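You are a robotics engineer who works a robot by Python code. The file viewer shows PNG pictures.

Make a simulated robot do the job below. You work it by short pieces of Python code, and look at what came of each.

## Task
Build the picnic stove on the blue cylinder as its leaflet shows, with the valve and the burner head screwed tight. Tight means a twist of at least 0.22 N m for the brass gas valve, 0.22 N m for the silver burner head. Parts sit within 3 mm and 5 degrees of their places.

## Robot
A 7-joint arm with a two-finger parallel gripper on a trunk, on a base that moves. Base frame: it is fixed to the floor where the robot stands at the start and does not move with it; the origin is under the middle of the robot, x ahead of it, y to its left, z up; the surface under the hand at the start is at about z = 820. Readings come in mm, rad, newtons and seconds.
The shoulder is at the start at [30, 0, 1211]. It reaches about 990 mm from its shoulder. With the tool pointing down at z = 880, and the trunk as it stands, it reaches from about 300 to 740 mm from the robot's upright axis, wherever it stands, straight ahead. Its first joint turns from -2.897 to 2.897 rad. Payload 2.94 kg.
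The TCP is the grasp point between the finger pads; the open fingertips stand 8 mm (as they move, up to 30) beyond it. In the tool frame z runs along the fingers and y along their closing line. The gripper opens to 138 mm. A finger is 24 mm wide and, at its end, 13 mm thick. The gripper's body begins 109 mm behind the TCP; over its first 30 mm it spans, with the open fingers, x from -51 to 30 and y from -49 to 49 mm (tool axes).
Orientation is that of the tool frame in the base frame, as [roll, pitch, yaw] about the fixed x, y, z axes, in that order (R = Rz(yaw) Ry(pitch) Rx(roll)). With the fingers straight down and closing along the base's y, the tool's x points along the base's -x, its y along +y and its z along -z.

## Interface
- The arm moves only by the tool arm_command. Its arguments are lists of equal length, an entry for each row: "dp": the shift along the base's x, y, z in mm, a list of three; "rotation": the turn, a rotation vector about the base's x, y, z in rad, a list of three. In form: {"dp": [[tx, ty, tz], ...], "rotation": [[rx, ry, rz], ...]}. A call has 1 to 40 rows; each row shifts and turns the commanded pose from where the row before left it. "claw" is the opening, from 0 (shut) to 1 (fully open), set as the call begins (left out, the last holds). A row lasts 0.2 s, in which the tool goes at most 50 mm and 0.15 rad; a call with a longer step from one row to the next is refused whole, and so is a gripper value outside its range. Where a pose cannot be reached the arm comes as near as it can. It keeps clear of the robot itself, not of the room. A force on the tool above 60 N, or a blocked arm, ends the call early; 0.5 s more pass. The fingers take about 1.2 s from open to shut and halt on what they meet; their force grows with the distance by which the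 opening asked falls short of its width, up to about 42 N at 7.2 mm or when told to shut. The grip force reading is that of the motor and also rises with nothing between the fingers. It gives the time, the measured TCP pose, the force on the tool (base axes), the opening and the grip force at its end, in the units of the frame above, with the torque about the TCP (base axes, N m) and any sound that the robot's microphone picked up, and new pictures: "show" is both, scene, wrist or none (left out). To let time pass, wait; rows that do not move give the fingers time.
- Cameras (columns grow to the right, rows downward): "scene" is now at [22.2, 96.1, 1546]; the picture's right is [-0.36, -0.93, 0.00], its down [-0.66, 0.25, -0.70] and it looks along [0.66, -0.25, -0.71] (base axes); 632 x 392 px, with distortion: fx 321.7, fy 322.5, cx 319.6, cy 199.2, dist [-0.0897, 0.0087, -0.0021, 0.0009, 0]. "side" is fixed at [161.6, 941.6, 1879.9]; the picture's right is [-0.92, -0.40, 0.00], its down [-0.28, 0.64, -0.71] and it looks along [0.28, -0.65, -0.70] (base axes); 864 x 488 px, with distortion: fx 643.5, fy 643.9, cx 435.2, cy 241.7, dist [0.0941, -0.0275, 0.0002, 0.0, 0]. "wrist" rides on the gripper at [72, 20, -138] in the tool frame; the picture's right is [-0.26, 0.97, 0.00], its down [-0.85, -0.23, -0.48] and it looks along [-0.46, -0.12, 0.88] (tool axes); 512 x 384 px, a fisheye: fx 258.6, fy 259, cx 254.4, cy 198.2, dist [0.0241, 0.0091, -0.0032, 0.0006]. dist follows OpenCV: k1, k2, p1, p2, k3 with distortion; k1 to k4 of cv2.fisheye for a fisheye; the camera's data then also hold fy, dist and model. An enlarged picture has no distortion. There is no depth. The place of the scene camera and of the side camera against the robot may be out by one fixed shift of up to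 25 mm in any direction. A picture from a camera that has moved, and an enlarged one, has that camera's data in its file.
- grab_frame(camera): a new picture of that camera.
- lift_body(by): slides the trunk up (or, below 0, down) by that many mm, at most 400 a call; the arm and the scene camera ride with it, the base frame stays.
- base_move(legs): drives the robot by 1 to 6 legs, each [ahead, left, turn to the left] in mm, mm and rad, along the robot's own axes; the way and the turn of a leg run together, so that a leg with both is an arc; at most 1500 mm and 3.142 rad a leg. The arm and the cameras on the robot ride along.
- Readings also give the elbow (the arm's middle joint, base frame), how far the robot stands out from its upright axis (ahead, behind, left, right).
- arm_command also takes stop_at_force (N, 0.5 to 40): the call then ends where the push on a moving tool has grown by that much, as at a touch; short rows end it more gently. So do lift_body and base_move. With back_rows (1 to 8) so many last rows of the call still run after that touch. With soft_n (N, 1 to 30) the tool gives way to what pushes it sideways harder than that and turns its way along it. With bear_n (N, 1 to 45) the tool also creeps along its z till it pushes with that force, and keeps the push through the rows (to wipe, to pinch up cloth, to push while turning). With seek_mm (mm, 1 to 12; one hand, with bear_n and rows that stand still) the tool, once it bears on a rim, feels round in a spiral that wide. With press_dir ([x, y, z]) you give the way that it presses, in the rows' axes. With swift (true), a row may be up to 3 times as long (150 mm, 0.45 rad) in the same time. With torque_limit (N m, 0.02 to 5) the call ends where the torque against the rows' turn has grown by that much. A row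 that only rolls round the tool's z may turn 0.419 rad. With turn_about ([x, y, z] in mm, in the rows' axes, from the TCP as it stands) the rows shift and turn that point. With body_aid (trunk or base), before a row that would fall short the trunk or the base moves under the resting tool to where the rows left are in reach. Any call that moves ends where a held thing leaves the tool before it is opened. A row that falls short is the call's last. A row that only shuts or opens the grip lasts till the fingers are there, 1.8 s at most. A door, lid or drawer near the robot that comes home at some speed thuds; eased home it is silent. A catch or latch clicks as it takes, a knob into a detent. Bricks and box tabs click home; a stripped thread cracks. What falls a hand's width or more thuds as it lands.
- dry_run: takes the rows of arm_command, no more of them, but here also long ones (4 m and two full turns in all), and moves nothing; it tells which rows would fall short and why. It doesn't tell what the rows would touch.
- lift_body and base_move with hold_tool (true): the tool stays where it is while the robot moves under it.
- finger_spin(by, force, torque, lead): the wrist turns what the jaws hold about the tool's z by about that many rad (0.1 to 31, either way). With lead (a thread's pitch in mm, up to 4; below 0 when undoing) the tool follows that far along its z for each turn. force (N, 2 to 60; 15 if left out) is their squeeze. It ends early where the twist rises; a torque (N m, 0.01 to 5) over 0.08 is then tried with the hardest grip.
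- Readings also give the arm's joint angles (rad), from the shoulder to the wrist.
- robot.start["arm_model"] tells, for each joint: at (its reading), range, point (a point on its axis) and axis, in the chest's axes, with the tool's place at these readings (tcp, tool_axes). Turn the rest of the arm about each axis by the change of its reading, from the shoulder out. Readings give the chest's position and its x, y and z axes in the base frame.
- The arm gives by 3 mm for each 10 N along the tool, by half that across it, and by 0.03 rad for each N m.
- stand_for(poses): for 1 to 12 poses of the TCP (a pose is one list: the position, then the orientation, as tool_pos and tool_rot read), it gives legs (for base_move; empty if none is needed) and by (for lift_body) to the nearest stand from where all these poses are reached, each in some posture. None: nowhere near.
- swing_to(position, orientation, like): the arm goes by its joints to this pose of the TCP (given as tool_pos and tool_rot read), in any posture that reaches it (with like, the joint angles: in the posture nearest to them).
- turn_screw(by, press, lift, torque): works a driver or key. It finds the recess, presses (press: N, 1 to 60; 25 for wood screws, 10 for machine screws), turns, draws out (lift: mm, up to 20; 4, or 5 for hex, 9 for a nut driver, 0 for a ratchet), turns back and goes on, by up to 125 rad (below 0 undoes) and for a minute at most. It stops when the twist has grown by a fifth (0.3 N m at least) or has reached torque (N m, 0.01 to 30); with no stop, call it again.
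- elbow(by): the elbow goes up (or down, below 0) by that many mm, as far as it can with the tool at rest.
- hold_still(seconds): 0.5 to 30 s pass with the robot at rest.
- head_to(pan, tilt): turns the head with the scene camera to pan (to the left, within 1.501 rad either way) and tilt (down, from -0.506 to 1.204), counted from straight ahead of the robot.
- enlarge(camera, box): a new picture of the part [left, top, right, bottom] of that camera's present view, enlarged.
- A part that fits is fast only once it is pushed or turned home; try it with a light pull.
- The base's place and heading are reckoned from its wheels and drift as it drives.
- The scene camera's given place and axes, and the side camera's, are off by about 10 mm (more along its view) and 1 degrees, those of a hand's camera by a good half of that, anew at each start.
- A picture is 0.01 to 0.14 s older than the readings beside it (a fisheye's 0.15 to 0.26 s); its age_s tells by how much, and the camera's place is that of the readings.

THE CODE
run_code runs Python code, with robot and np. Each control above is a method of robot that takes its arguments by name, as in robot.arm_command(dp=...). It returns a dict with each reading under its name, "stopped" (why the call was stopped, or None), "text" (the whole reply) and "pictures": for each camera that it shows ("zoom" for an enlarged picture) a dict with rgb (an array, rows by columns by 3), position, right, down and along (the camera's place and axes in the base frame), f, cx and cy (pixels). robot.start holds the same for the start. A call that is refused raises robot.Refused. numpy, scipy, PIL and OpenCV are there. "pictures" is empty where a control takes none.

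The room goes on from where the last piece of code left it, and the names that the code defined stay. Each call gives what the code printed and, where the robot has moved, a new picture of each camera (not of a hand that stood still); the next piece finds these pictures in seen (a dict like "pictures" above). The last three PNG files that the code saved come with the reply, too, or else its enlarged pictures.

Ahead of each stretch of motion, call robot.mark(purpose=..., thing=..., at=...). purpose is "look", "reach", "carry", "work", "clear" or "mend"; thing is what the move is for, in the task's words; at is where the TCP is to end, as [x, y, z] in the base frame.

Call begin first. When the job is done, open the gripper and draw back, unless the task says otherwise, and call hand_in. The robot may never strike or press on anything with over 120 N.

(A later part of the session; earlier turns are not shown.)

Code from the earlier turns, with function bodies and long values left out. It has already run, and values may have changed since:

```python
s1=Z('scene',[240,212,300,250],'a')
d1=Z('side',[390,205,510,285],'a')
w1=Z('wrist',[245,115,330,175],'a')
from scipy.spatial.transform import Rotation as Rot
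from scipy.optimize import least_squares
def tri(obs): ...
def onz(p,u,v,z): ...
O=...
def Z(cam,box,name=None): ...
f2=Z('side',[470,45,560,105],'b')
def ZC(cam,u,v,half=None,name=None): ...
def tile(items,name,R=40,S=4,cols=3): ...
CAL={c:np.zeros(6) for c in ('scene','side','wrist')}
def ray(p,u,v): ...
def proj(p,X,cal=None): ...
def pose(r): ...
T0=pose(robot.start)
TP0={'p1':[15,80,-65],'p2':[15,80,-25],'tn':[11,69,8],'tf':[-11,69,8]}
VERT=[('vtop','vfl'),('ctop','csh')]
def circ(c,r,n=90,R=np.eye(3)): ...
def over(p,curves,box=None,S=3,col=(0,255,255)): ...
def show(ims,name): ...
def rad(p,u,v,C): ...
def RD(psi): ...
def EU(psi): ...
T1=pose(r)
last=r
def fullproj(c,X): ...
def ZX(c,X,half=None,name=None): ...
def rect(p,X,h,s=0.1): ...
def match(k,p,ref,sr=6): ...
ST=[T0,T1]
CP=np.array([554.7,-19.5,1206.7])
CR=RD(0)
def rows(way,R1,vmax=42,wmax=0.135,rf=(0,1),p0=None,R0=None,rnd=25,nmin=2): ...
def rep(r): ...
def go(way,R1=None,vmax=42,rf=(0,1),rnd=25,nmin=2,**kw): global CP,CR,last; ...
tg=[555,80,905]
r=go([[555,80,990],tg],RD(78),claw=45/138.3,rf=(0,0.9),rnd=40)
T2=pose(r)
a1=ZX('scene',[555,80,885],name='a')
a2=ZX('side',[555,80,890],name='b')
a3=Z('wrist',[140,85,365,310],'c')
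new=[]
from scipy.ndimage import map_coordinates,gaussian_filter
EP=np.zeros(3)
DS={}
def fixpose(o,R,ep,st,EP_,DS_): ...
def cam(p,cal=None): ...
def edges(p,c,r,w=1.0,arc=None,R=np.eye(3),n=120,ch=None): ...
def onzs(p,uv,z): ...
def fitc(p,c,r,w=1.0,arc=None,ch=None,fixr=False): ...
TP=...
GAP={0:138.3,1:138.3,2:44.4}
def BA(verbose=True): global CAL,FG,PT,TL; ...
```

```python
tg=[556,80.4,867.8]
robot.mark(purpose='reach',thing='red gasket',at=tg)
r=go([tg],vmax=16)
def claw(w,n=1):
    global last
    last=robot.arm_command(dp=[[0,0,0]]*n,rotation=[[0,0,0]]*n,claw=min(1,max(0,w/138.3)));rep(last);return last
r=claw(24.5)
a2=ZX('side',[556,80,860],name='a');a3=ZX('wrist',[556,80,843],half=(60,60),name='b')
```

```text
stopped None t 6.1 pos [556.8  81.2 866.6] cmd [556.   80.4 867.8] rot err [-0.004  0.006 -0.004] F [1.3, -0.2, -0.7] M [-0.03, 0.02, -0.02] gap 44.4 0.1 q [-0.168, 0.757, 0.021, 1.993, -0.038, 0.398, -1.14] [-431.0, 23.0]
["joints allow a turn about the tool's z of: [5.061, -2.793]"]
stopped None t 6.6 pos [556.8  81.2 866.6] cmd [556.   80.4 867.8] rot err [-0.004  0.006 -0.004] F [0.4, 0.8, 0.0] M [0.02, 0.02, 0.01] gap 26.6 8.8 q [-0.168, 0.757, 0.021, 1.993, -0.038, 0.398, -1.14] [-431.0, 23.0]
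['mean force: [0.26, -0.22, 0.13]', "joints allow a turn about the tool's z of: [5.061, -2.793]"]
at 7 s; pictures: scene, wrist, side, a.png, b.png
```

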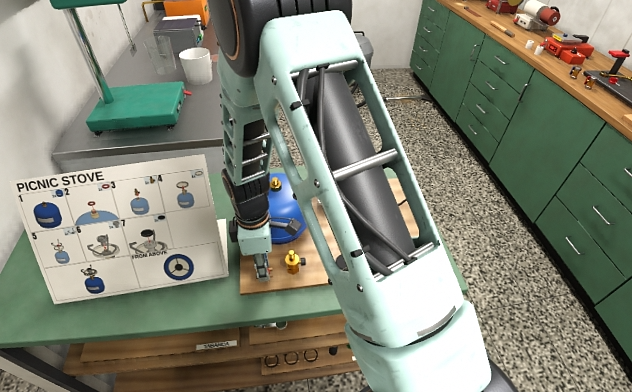

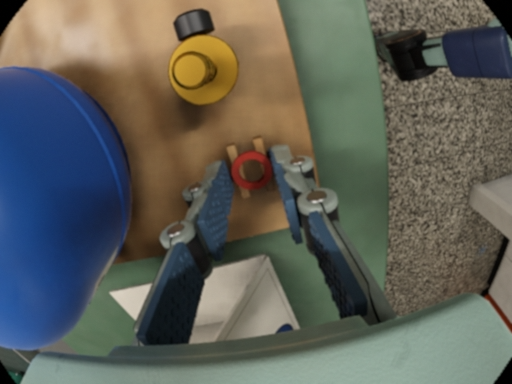

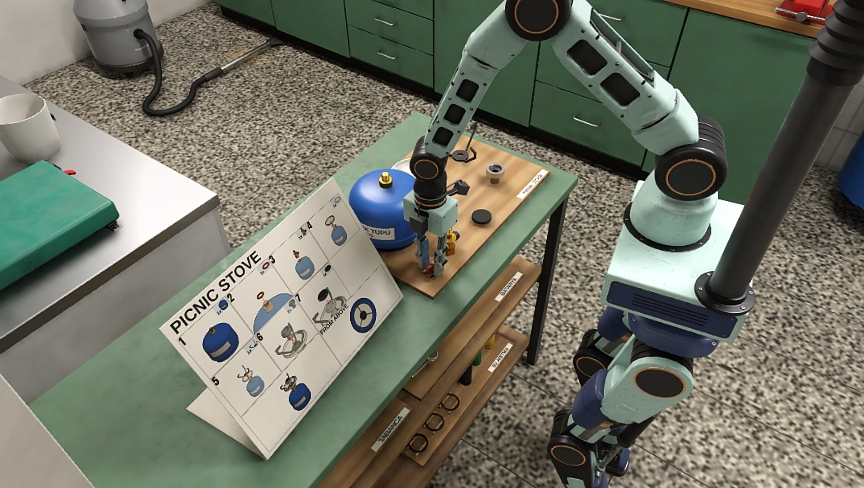

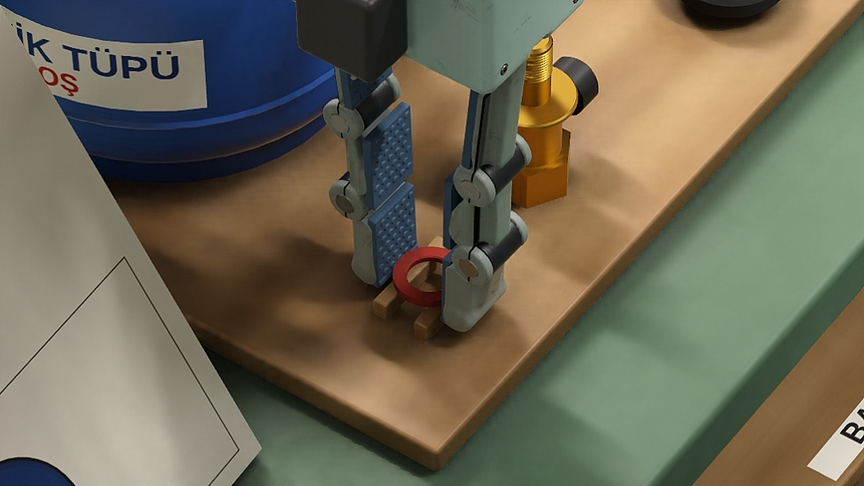

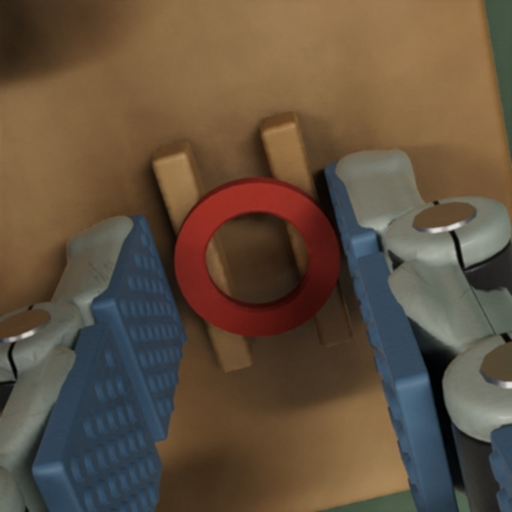

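```python
tg=[699.1,1.2,1033]
robot.mark(purpose='carry',thing='red gasket',at=[699.1,1.2,1012])
r=go([[556,80.4,960],[600,56,1055],[699.1,1.2,1055],tg],rnd=45)
def still(s=0.5):
    global last
    last=robot.hold_still(seconds=s);rep(last);return last
r=still()
a1=ZX('scene',[699,1,1000],name='a');a2=ZX('side',[699,1,1000],name='b');a3=ZX('wrist',[699,1,1000],half=(50,50),name='c')
```

```text
stopped None t 9.2 pos [ 698.6    2.1 1032.1] cmd [ 699.1    1.2 1033. ] rot err [-0.001  0.003  0.004] F [-0.5, 0.0, 0.7] M [0.03, -0.03, -0.02] gap 26.6 8.6 q [0.005, 0.7, 0.009, 1.442, -0.007, 1.004, -1.36] [-431.0, 23.0]
["joints allow a turn about the tool's z of: [5.061, -2.269]"]
stopped None t 9.7 pos [ 698.4    2.2 1032.3] cmd [ 699.1    1.2 1033. ] rot err [-0.002  0.001  0.004] F [0.1, 0.2, 0.3] M [0.0, 0.01, 0.0] gap 26.6 8.6 q [0.005, 0.698, 0.009, 1.443, -0.007, 1.002, -1.36] [-431.0, 23.0]
['mean force: [-0.33, -0.57, 0.15]']
at 10 s; pictures: scene, wrist, side, a.png, b.png, c.png
```

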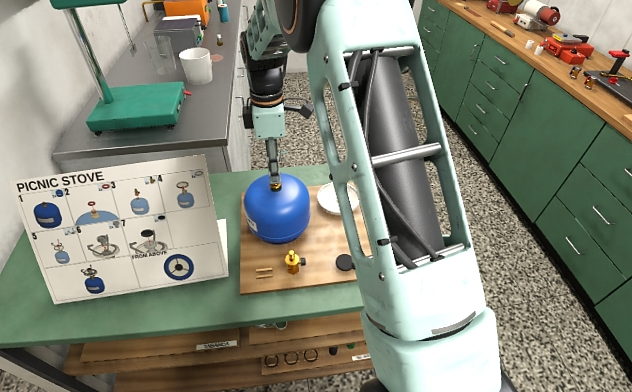

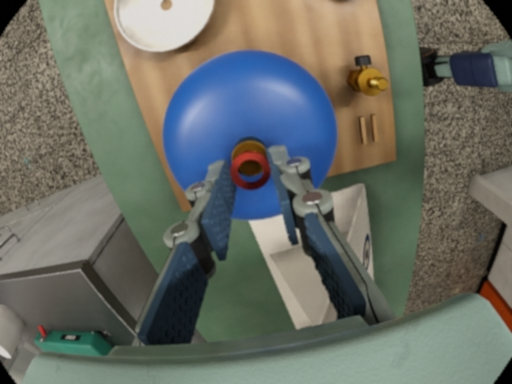

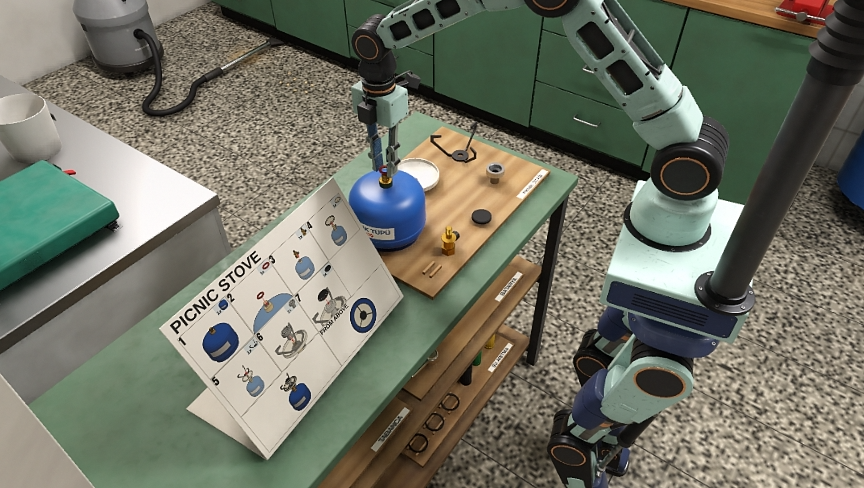

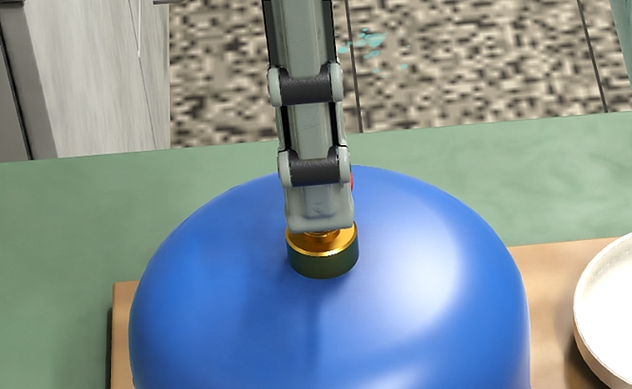

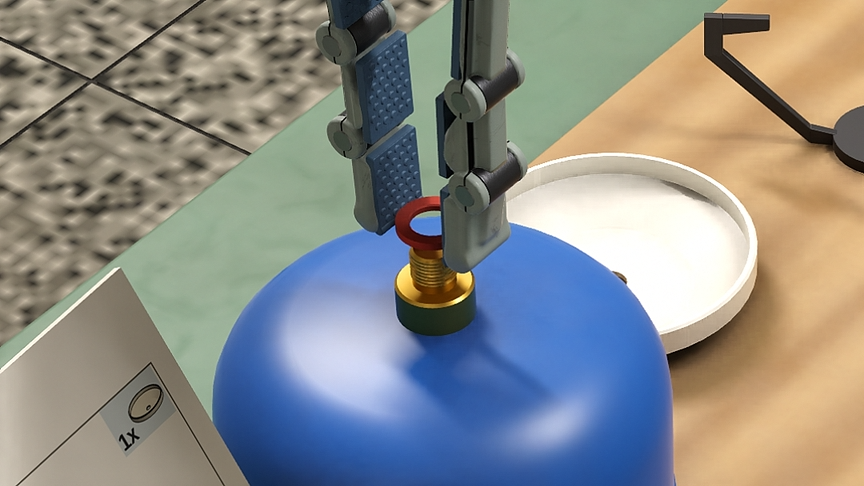

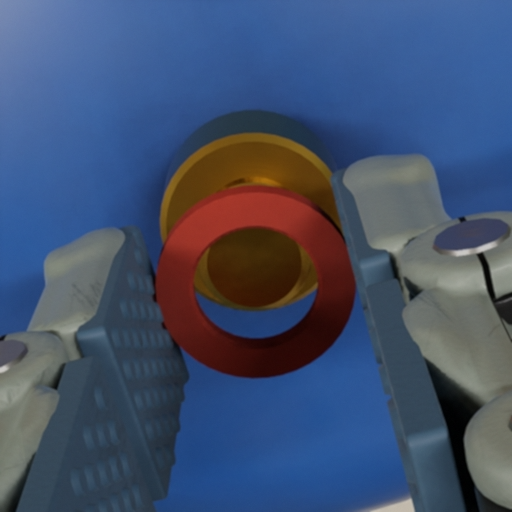

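```python
t,R=pose(r)
zg=t[2]-23.7
for p,uv,arc in((a3,(256,283),None),(a2,(434,221),[(-60,110)])):
    c=onz(p,*uv,zg)
    for rr in (13.5,8.5):
        c1,_=fitc(p,c,rr,0.8,arc=arc)
c,_=fitc(a3,onz(a3,254,264,997.2),7,0.6,arc=[(-20,180)])
c,_=fitc(a3,[699,1.2,981.1],13.5,0.6,arc=[(190,330)])
c,_=fitc(a2,[699,1.2,981.1],13.5,0.6,arc=[(20,190)])
C=PT['ctop'][:2]
cs=[circ([*C,997.2],7),circ([*C,981.1],13.5),circ([*C,zg],13.5),circ([*C,zg],8.5)]
show([over(p,cs) for p in (a1,a2,a3)],'a')
```

```text
fit wrist [ 699.402    0.675 1008.6  ] 13.57 mad 0.039 119
fit wrist [ 699.047    0.03  1008.6  ] 8.24 mad 0.071 118
fit side [ 698.969   -0.367 1008.6  ] 13.55 mad 0.054 50
fit side [ 698.65     0.244 1008.6  ] 8.48 mad 0.047 52
fit wrist [699.942   1.404 997.2  ] 6.8 mad 0.012 53
fit wrist [699.207   0.686 981.1  ] 13.49 mad 0.077 42
fit side [699.973   0.099 981.1  ] 13.49 mad 0.038 55
at 10 s; pictures: a.png
```

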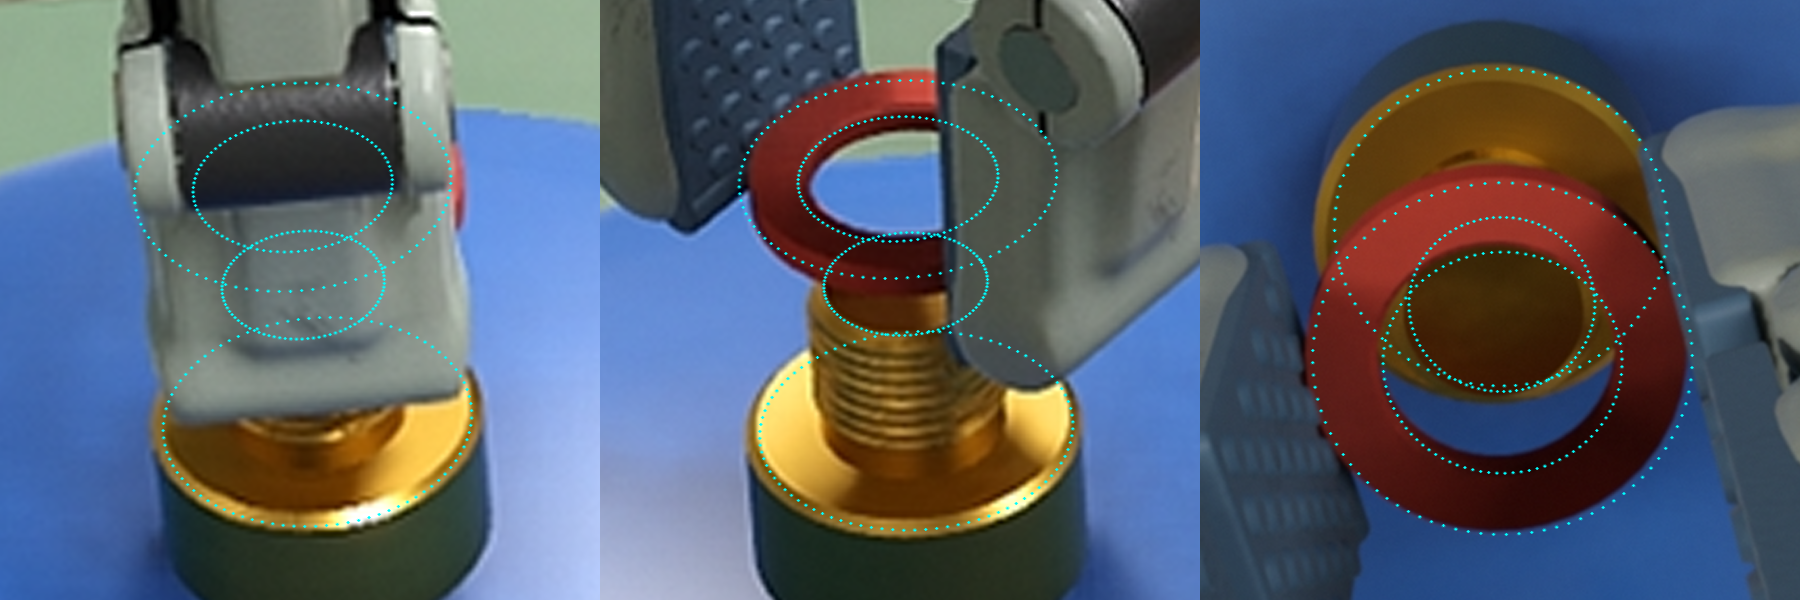

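```python
tg=[699.6,1.9,1012.5]
robot.mark(purpose='carry',thing='red gasket',at=tg)
r=go([[699.6,1.9,1029],tg],vmax=4,rnd=2,stop_at_force=4)
r=still()
a1=ZX('scene',[699,1,1000],name='a');a2=ZX('side',[699,1,1000],name='b');a3=ZX('wrist',[699,1,990],half=(50,50),name='c')
```

```text
stopped None t 11.6 pos [ 700.5    0.6 1013. ] cmd [ 699.6    1.9 1012.5] rot err [-0.002  0.001  0.004] F [0.5, -0.7, -0.1] M [0.0, 0.02, -0.01] gap 26.6 8.2 q [0.005, 0.731, 0.01, 1.45, -0.009, 0.962, -1.356] [-431.0, 23.0]
["joints allow a turn about the tool's z of: [5.061, -2.269]"]
stopped None t 12.1 pos [ 700.5    0.6 1013. ] cmd [ 699.6    1.9 1012.5] rot err [-0.002  0.001  0.004] F [0.1, -0.4, 0.1] M [0.0, 0.03, -0.01] gap 26.6 8.1 q [0.005, 0.731, 0.01, 1.452, -0.009, 0.962, -1.356] [-431.0, 23.0]
['mean force: [0.19, -0.04, 0.18]']
at 12 s; pictures: scene, wrist, side, a.png, b.png, c.png
```

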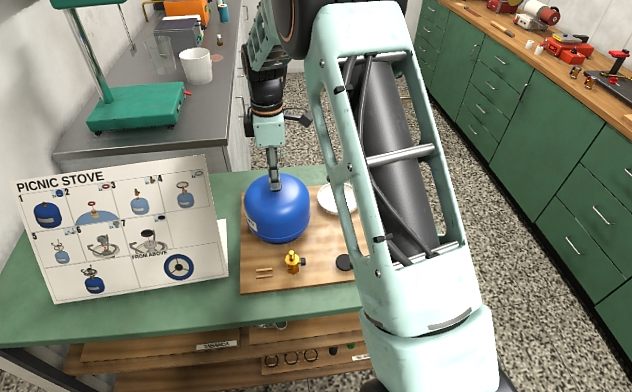

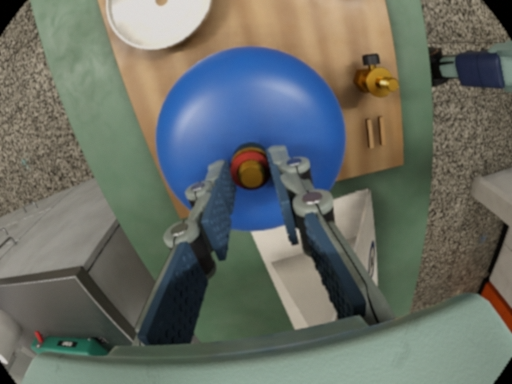

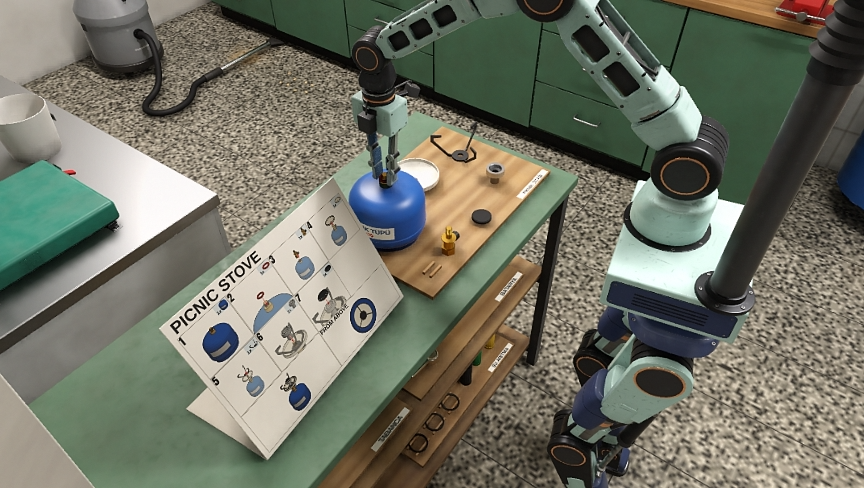

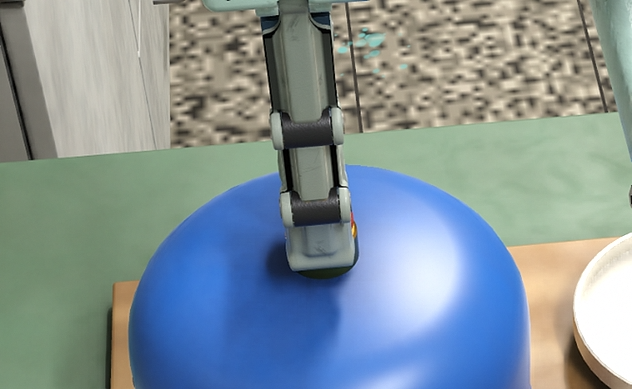

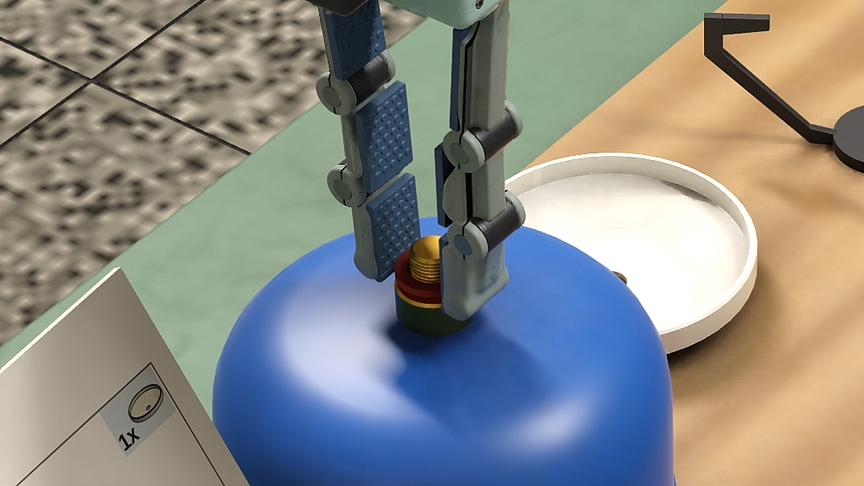

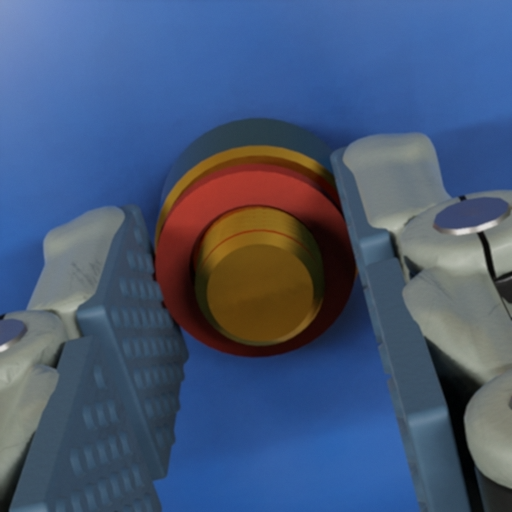

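```python
robot.mark(purpose='clear',thing='red gasket',at=[699.6,1.9,1012.5])
r=claw(38)
tg=[546.1,10.8,908.5]
robot.mark(purpose='reach',thing='brass gas valve',at=tg)
r=go([[699.6,1.9,1058],[546.1,10.8,1050],tg],rnd=35)
r=still()
a1=ZX('scene',[699,1,990]);a2=ZX('side',[699,1,990])
cs=[circ([*C,997.2],7),circ([*C,984.1],13.5)]
show([over(p,cs) for p in (a1,a2)],'a')
a3=ZX('wrist',[546,11,890],half=(60,60),name='c');a2=ZX('side',[546,11,890],name='b')
t,R=pose(r)
c,_=fitc(a3,PT['vtop'],5.8,1.2,fixr=True);print((c-t)@R)
```

```text
stopped None t 12.7 pos [ 700.5    0.6 1013. ] cmd [ 699.6    1.9 1012.5] rot err [-0.002  0.001  0.004] F [0.2, -1.3, 0.3] M [0.01, 0.01, 0.02] gap 37.6 0.0 q [0.005, 0.731, 0.01, 1.452, -0.009, 0.962, -1.356] [-431.0, 23.0]
['mean force: [0.05, 0.14, -0.22]', "joints allow a turn about the tool's z of: [5.061, -2.269]"]
stopped None t 15.4 pos [546.    9.7 908.3] cmd [546.1  10.8 908.5] rot err [-0.002  0.001  0.004] F [-0.1, 0.1, -0.6] M [0.02, -0.02, -0.01] gap 37.6 0.1 q [-0.021, 0.627, 0.002, 2.075, -0.005, 0.442, -1.337] [-431.0, 23.0]
["joints allow a turn about the tool's z of: [5.411, -2.618]"]
stopped None t 15.9 pos [545.5   9.9 908.2] cmd [546.1  10.8 908.5] rot err [-0.002  0.001  0.004] F [-0.5, -0.2, 0.6] M [0.01, 0.04, -0.02] gap 37.6 0.1 q [-0.021, 0.625, 0.002, 2.079, -0.005, 0.44, -1.337] [-431.0, 23.0]
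['mean force: [0.12, -0.2, -0.33]']
fit wrist [546.727  10.198 903.437] 5.8 mad 0.06 113
[-0.552 -1.143  4.761]
at 16 s; pictures: scene, wrist, side, a.png, c.png, b.png
```

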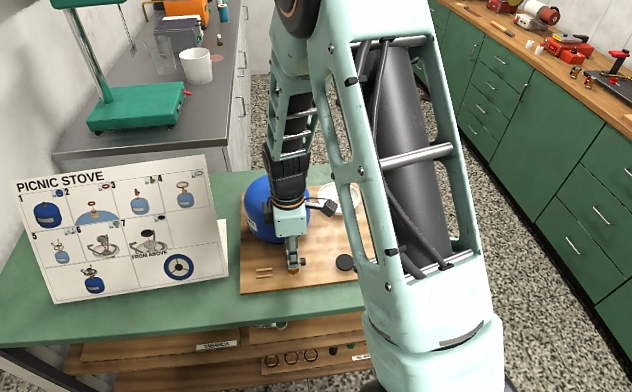

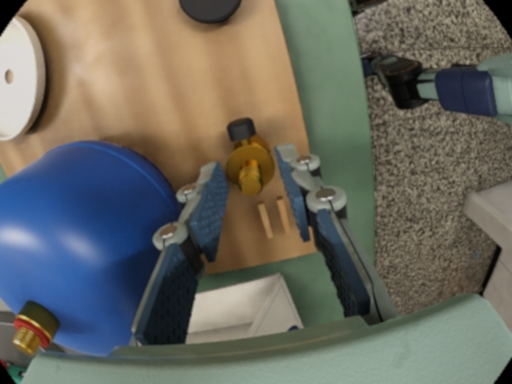

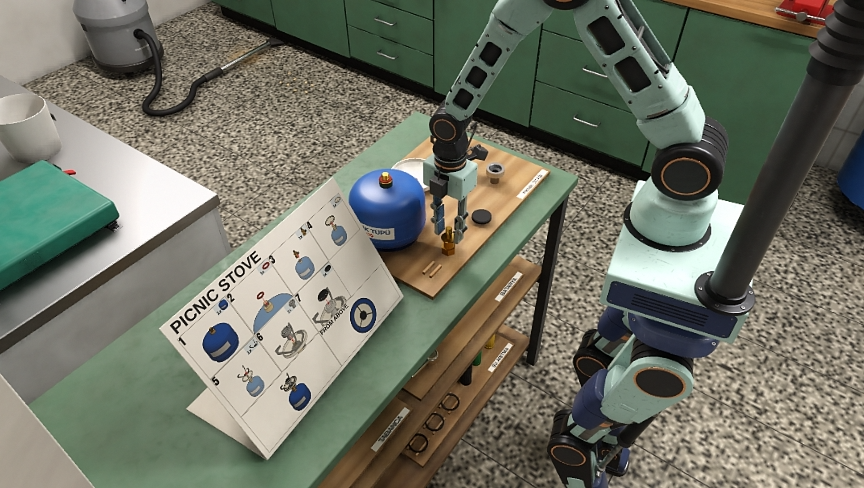

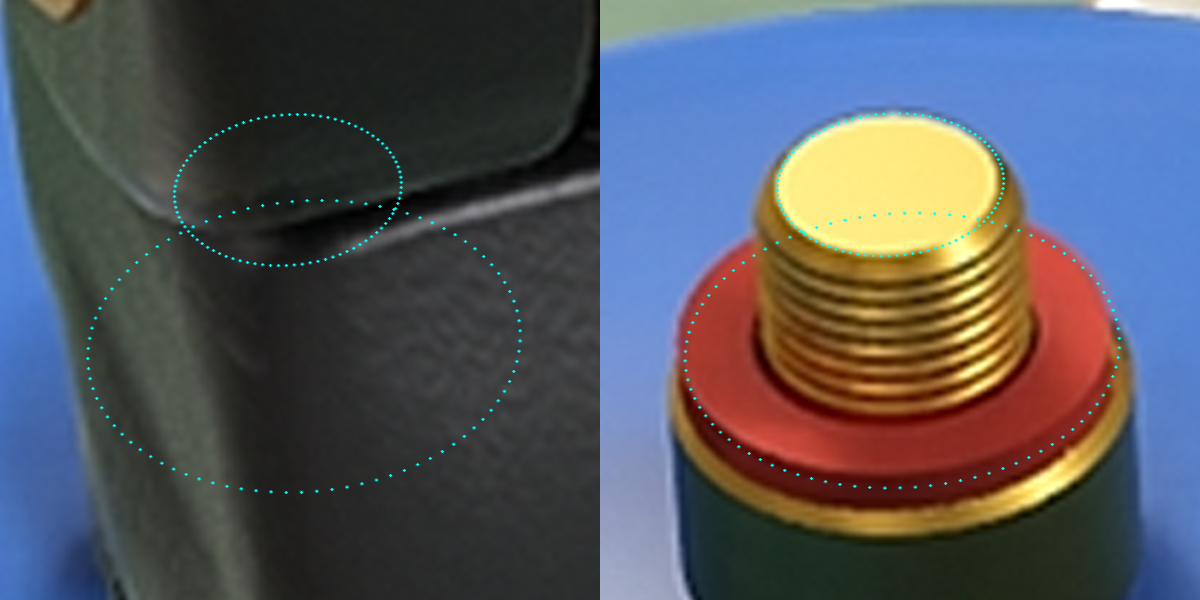

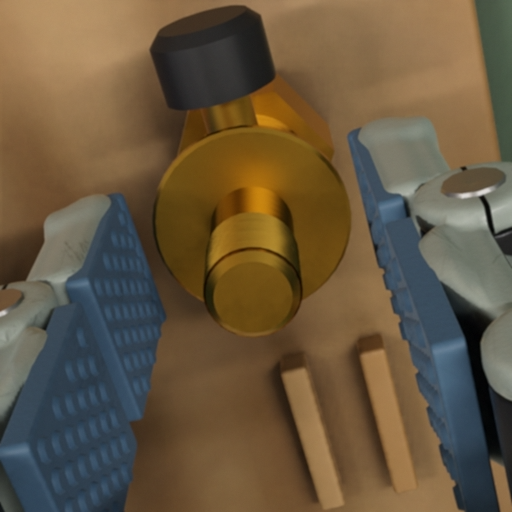

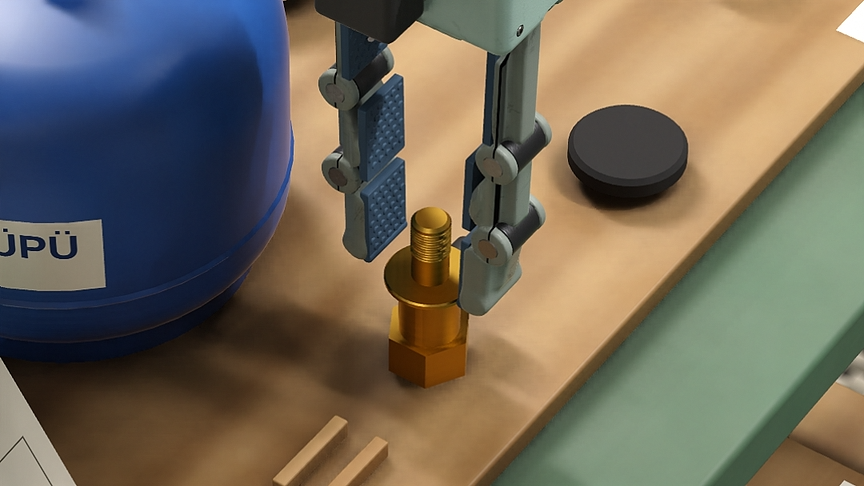

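```python
r=claw(0)
tg=[699.1,1.2,1080]
robot.mark(purpose='carry',thing='brass gas valve',at=[699.1,1.2,1068])
r=go([[546.1,10.8,1030],[610,7,1100],[699.1,1.2,1100],tg],rnd=40)
r=still()
a1=ZX('scene',[699,1,1020],name='a');a2=ZX('side',[699,1,1020],name='b');a3=ZX('wrist',[699,1,1030],half=(60,60),name='c')
t,R=pose(r)
c,_=fitc(a3,t+R@[-0.5,0,4.9],5.8,1.2,fixr=True);print((c-t)@R)
```

```text
stopped None t 16.6 pos [545.6   9.9 908.1] cmd [546.1  10.8 908.5] rot err [-0.002  0.001  0.004] F [0.9, -0.7, -0.2] M [0.01, 0.0, -0.02] gap 14.0 41.2 q [-0.021, 0.625, 0.002, 2.079, -0.005, 0.44, -1.337] [-431.0, 23.0]
['mean force: [-0.26, 0.14, -0.08]', "joints allow a turn about the tool's z of: [5.411, -2.618]"]
stopped None t 19.1 pos [ 701.     1.  1078.8] cmd [ 699.1    1.2 1080. ] rot err [-0.002  0.001  0.004] F [-0.7, 1.0, -1.4] M [0.0, -0.01, 0.0] gap 14.0 42.2 q [-0.005, 0.644, -0.01, 1.396, 0.005, 1.105, -1.37] [-431.0, 23.0]
["joints allow a turn about the tool's z of: [4.887, -2.269]"]
stopped None t 19.6 pos [ 699.2   -0.1 1079. ] cmd [ 699.1    1.2 1080. ] rot err [-0.002  0.001  0.004] F [0.1, -0.5, -2.3] M [0.01, -0.01, 0.01] gap 14.0 41.7 q [-0.005, 0.644, -0.01, 1.396, 0.005, 1.103, -1.37] [-431.0, 23.0]
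['mean force: [0.06, 0.19, -1.75]']
fit wrist [ 699.552    0.534 1074.099] 5.8 mad 0.079 103
[-0.702 -0.219  4.899]
at 20 s; pictures: scene, wrist, side, a.png, b.png, c.png
```

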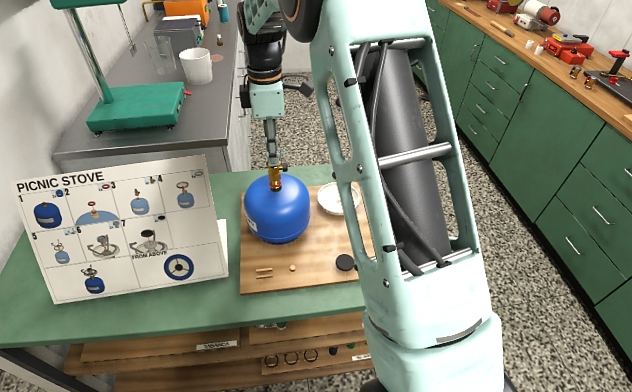

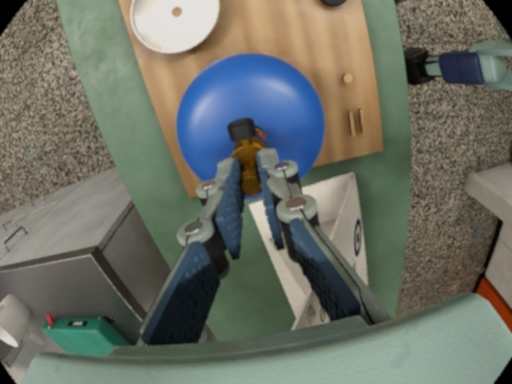

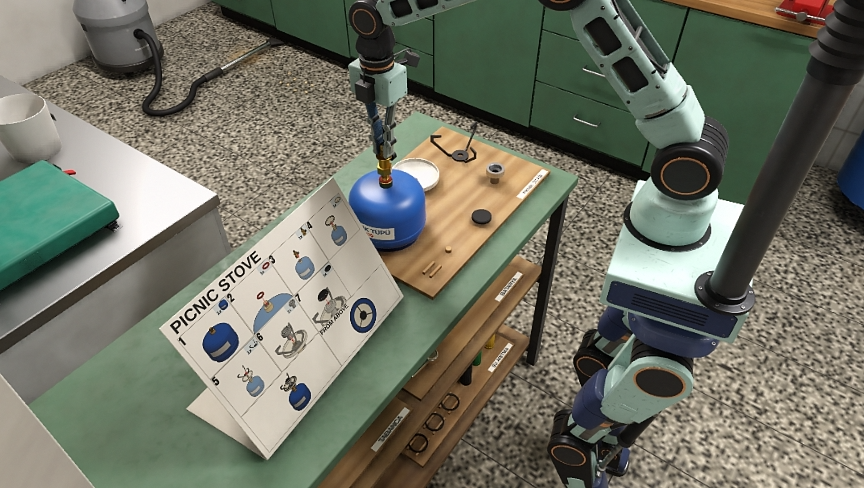

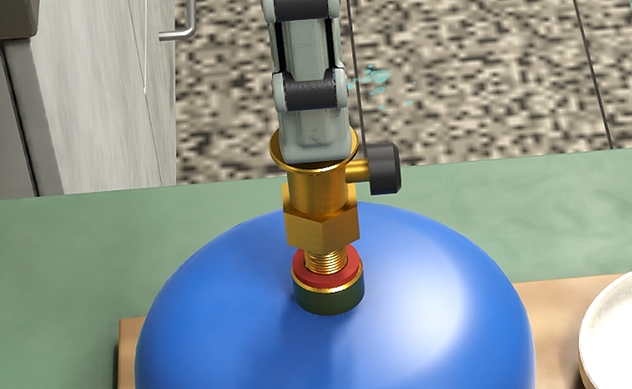

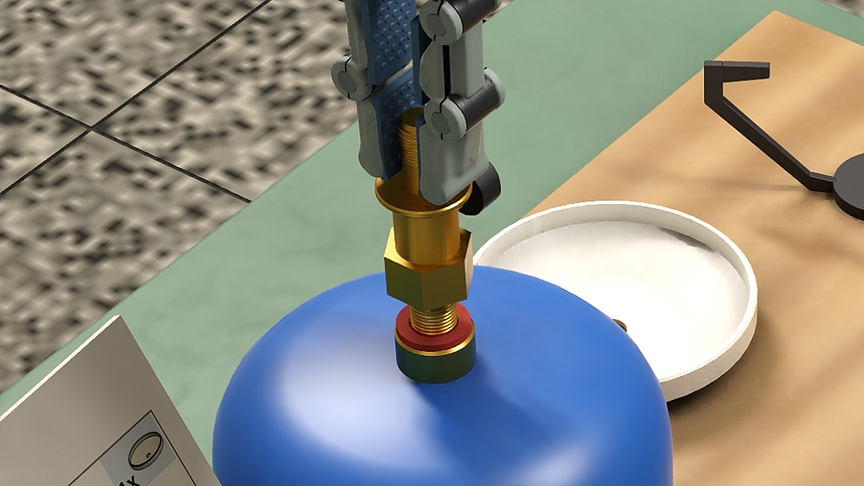

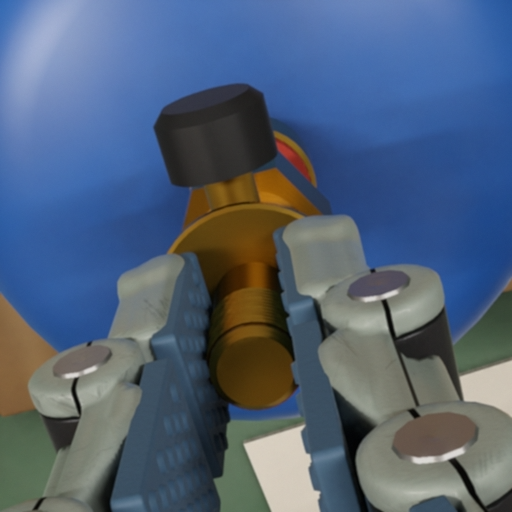

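```python
def hexa(c,r=15.6,a0=-12):
    v=[np.array(c,float)+r*np.array([np.cos(a),np.sin(a),0]) for a in np.radians(a0+60*np.arange(7))]
    return np.vstack([np.linspace(v[i],v[i+1],10,endpoint=False) for i in range(6)])
zb=t[2]-76.6
cs=[hexa([*C,zb]),hexa([*C,zb+19]),circ([*C,zb+43.2],17),circ([*C,981.1],13.5)]
show([over(p,cs) for p in (a1,a2,a3)],'a')
V=PT['vfl'][:2];zb=831.6
cs=[hexa([*V,zb]),hexa([*V,zb+19]),circ([*V,zb+43.2],17)]
show([over(p,cs) for p in (s1,d1,w1)],'b')
```

```text
at 20 s; pictures: a.png, b.png
```

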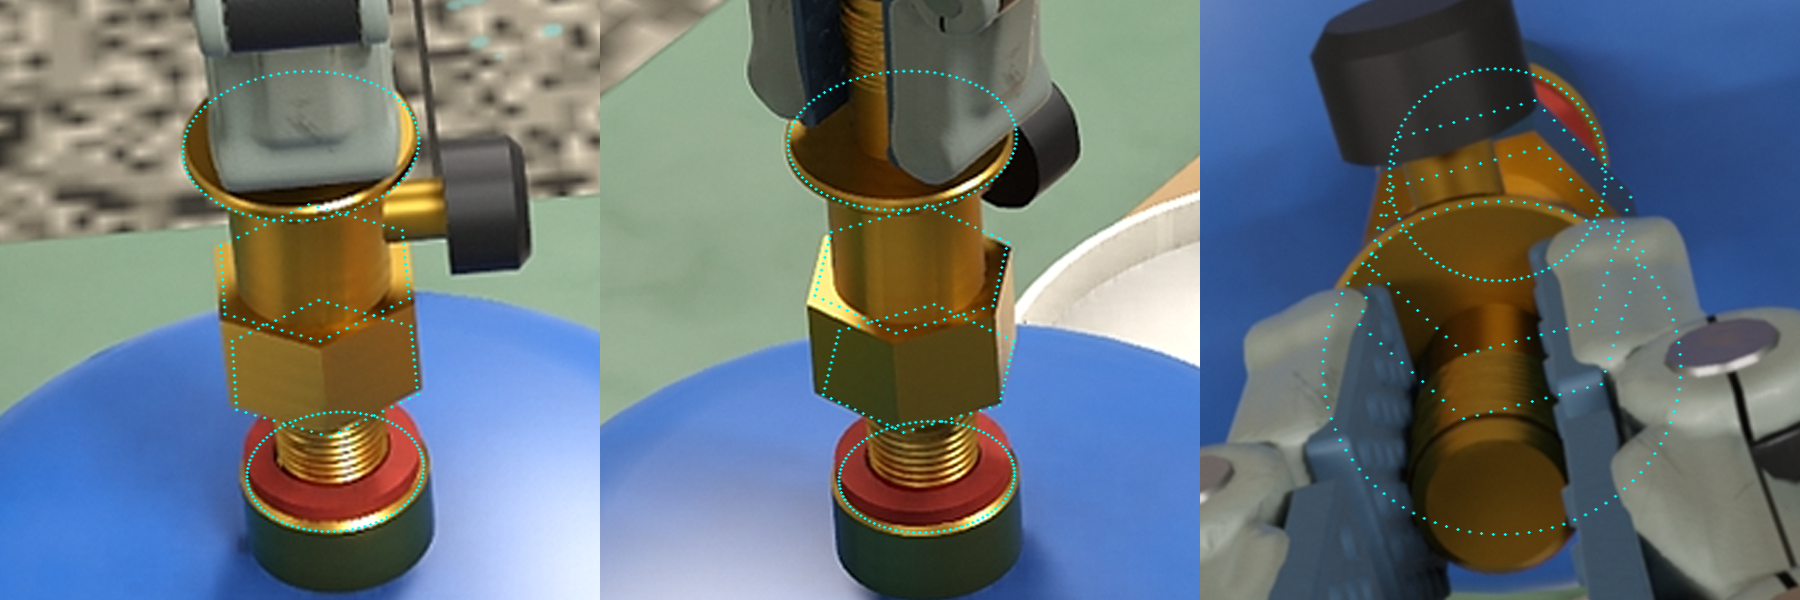

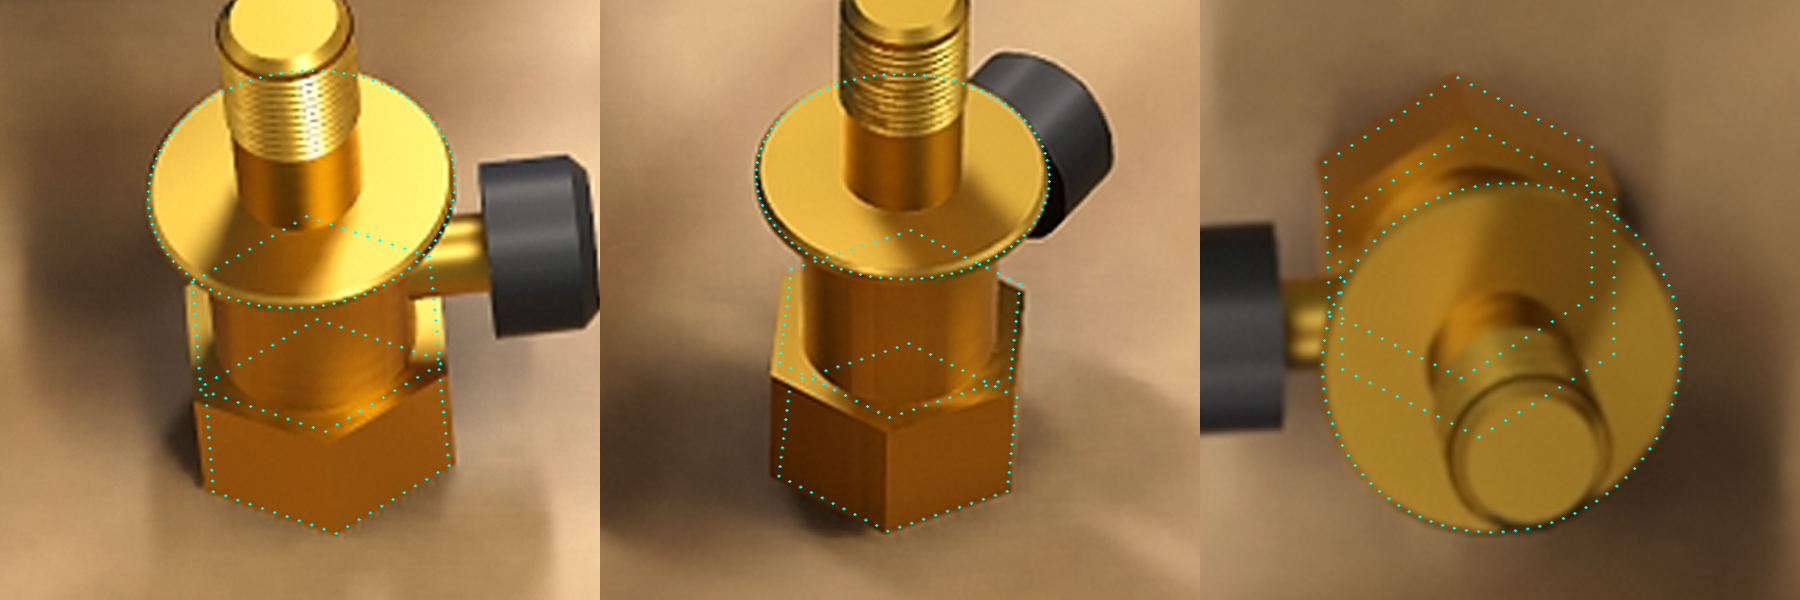

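```python
tg=[698.9,1.0,1062]
robot.mark(purpose='carry',thing='brass gas valve',at=tg)
r=go([tg],vmax=2.2,stop_at_force=5)
print(r['text'])
a1=ZX('scene',[699,1,1020],name='a');a2=ZX('side',[699,1,1020],name='b')
```

```text
stopped stopped in row 10: the force on the tool changed by as much as was asked; the commanded pose now lies on the row's line, as far along as the tool got t 22.0 pos [ 697.7    1.  1067.4] cmd [ 698.9    1.  1062. ] rot err [-0.002  0.001  0.004] F [0.4, 0.6, 0.0] M [-0.04, 0.02, 0.01] gap 14.0 42.0 q [-0.005, 0.658, -0.009, 1.408, 0.005, 1.077, -1.368] [-432.0, 22.0]
["joints allow a turn about the tool's z of: [4.887, -2.269]", "stopped in row 10: the force on the tool changed by as much as was asked; the commanded pose now lies on the row's line, as far along as the tool got"]
clock: 22.0
tool_pos: [697.7, 1.0, 1067.4]
tool_rot: [3.141, -0.002, -1.776]
force: [0.4, 0.6, 0.0]
moment: [-0.04, 0.02, 0.01]
finger_gap: 14.0
grip_force: 42.0
joint angles: [-0.005, 0.658, -0.009, 1.408, 0.005, 1.077, -1.368]
elbow: [375.3, 1.7, 1474.8]
joints allow a turn about the tool's z of: [4.887, -2.269]
trunk travel left (down, up): [-432.0, 22.0]
robot x, y, heading: [96.0, 1.4, 0.002]
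stands out: [654.0, 283.0, 283.0, 283.0]
chest position: [99.0, 0.5, 1210.4]
chest axes: [[1.0, 0.0013, 0.0], [-0.0013, 1.0, 0.0], [0.0, 0.0, 1.0]]
head pan, tilt: [-0.363, 0.789]
stopped in row 10: the force on the tool changed by as much as was asked; the commanded pose now lies on the row's line, as far along as the tool got
at 22 s; pictures: scene, wrist, side, a.png, b.png
```

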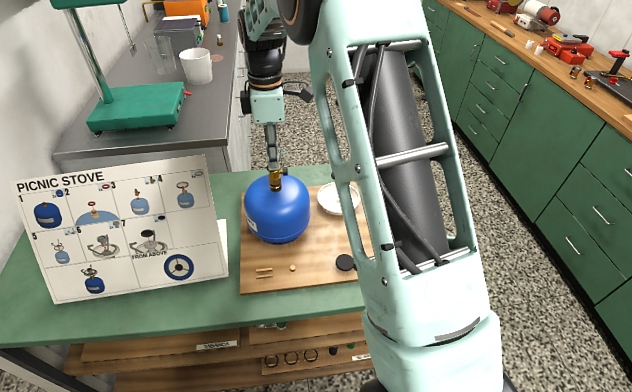

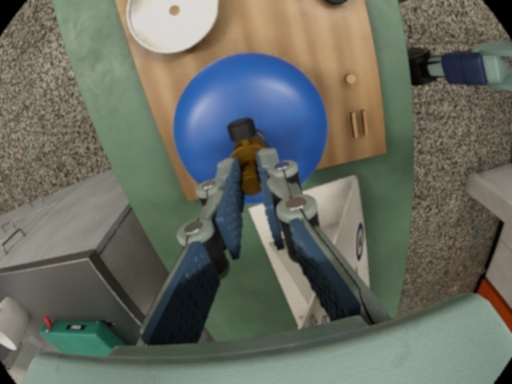

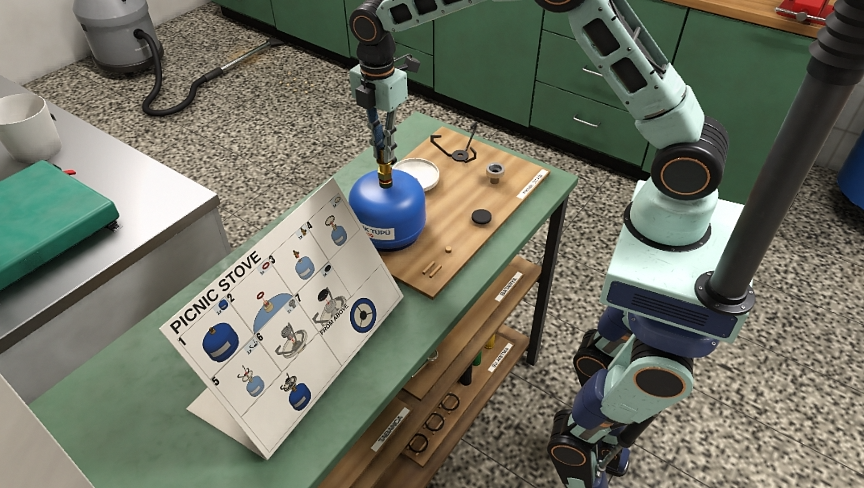

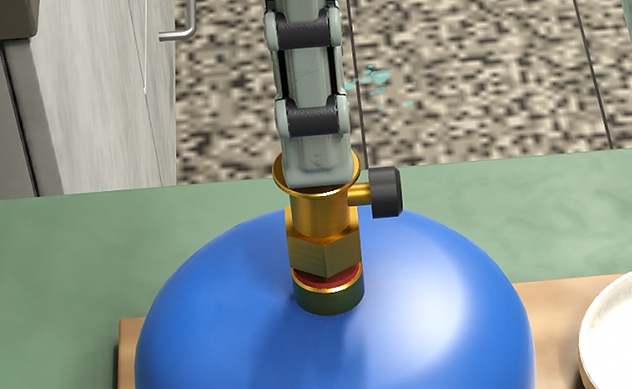

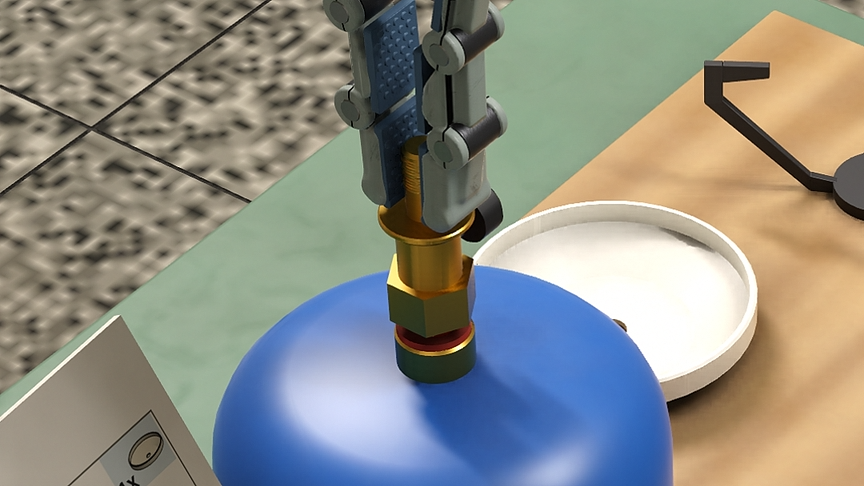

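```python
def flz(z0):
    out=[]
    ps=[ZX('scene',[699,1,1020]),ZX('side',[699,1,1020])]
    for p,arc in zip(ps,([(100,240)],[(50,150)])):
        uv=edges(p,[*C,z0],17,1.5,arc)
        S=least_squares(lambda x:np.linalg.norm(onzs(p,uv,x[0])[:,:2]-C,axis=1)-17,[z0],loss='cauchy',f_scale=0.2);out.append(S.x[0])
    return ps,out
ps0,o=flz(1034);print(o)
robot.mark(purpose='work',thing='brass gas valve',at=[699,1,1061])
r=robot.finger_spin(by=6.3,force=20,torque=0.32,lead=1.5);print(r['text'])
ps,o=flz(1032.5);print(o)
cs=[hexa([*C,990.8],16.2),circ([*C,1034],17),circ([*C,981.1],13.5)]
show([over(p,cs) for p in ps0],'a');show([over(p,cs) for p in ps],'b')
```

```text
[np.float64(1033.5105361834492), np.float64(1033.1049022056754)]
clock: 33.8
tool_pos: [699.6, 1.7, 1065.2]
tool_rot: [-3.136, -0.001, 1.339]
force: [-0.3, -0.3, 1.3]
mean force: [0.09, 0.07, 0.14]
moment: [-0.01, 0.0, -0.02]
finger_gap: 21.9
grip_force: 0.0
joint angles: [-0.346, 0.724, -0.546, 1.405, 0.391, 1.126, 1.546]
elbow: [381.3, 72.1, 1461.2]
trunk travel left (down, up): [-432.0, 22.0]
robot x, y, heading: [96.0, 1.4, 0.002]
stands out: [659.0, 283.0, 283.0, 283.0]
chest position: [99.0, 0.7, 1210.0]
chest axes: [[1.0, 0.0013, 0.0], [-0.0013, 1.0, -0.0002], [0.0, 0.0002, 1.0]]
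head pan, tilt: [-0.363, 0.789]
fingers rolled: 6.301
strokes: 3
[np.float64(1032.300152101084), np.float64(1031.6251761072867)]
at 34 s; pictures: scene, wrist, side, a.png, b.png
```

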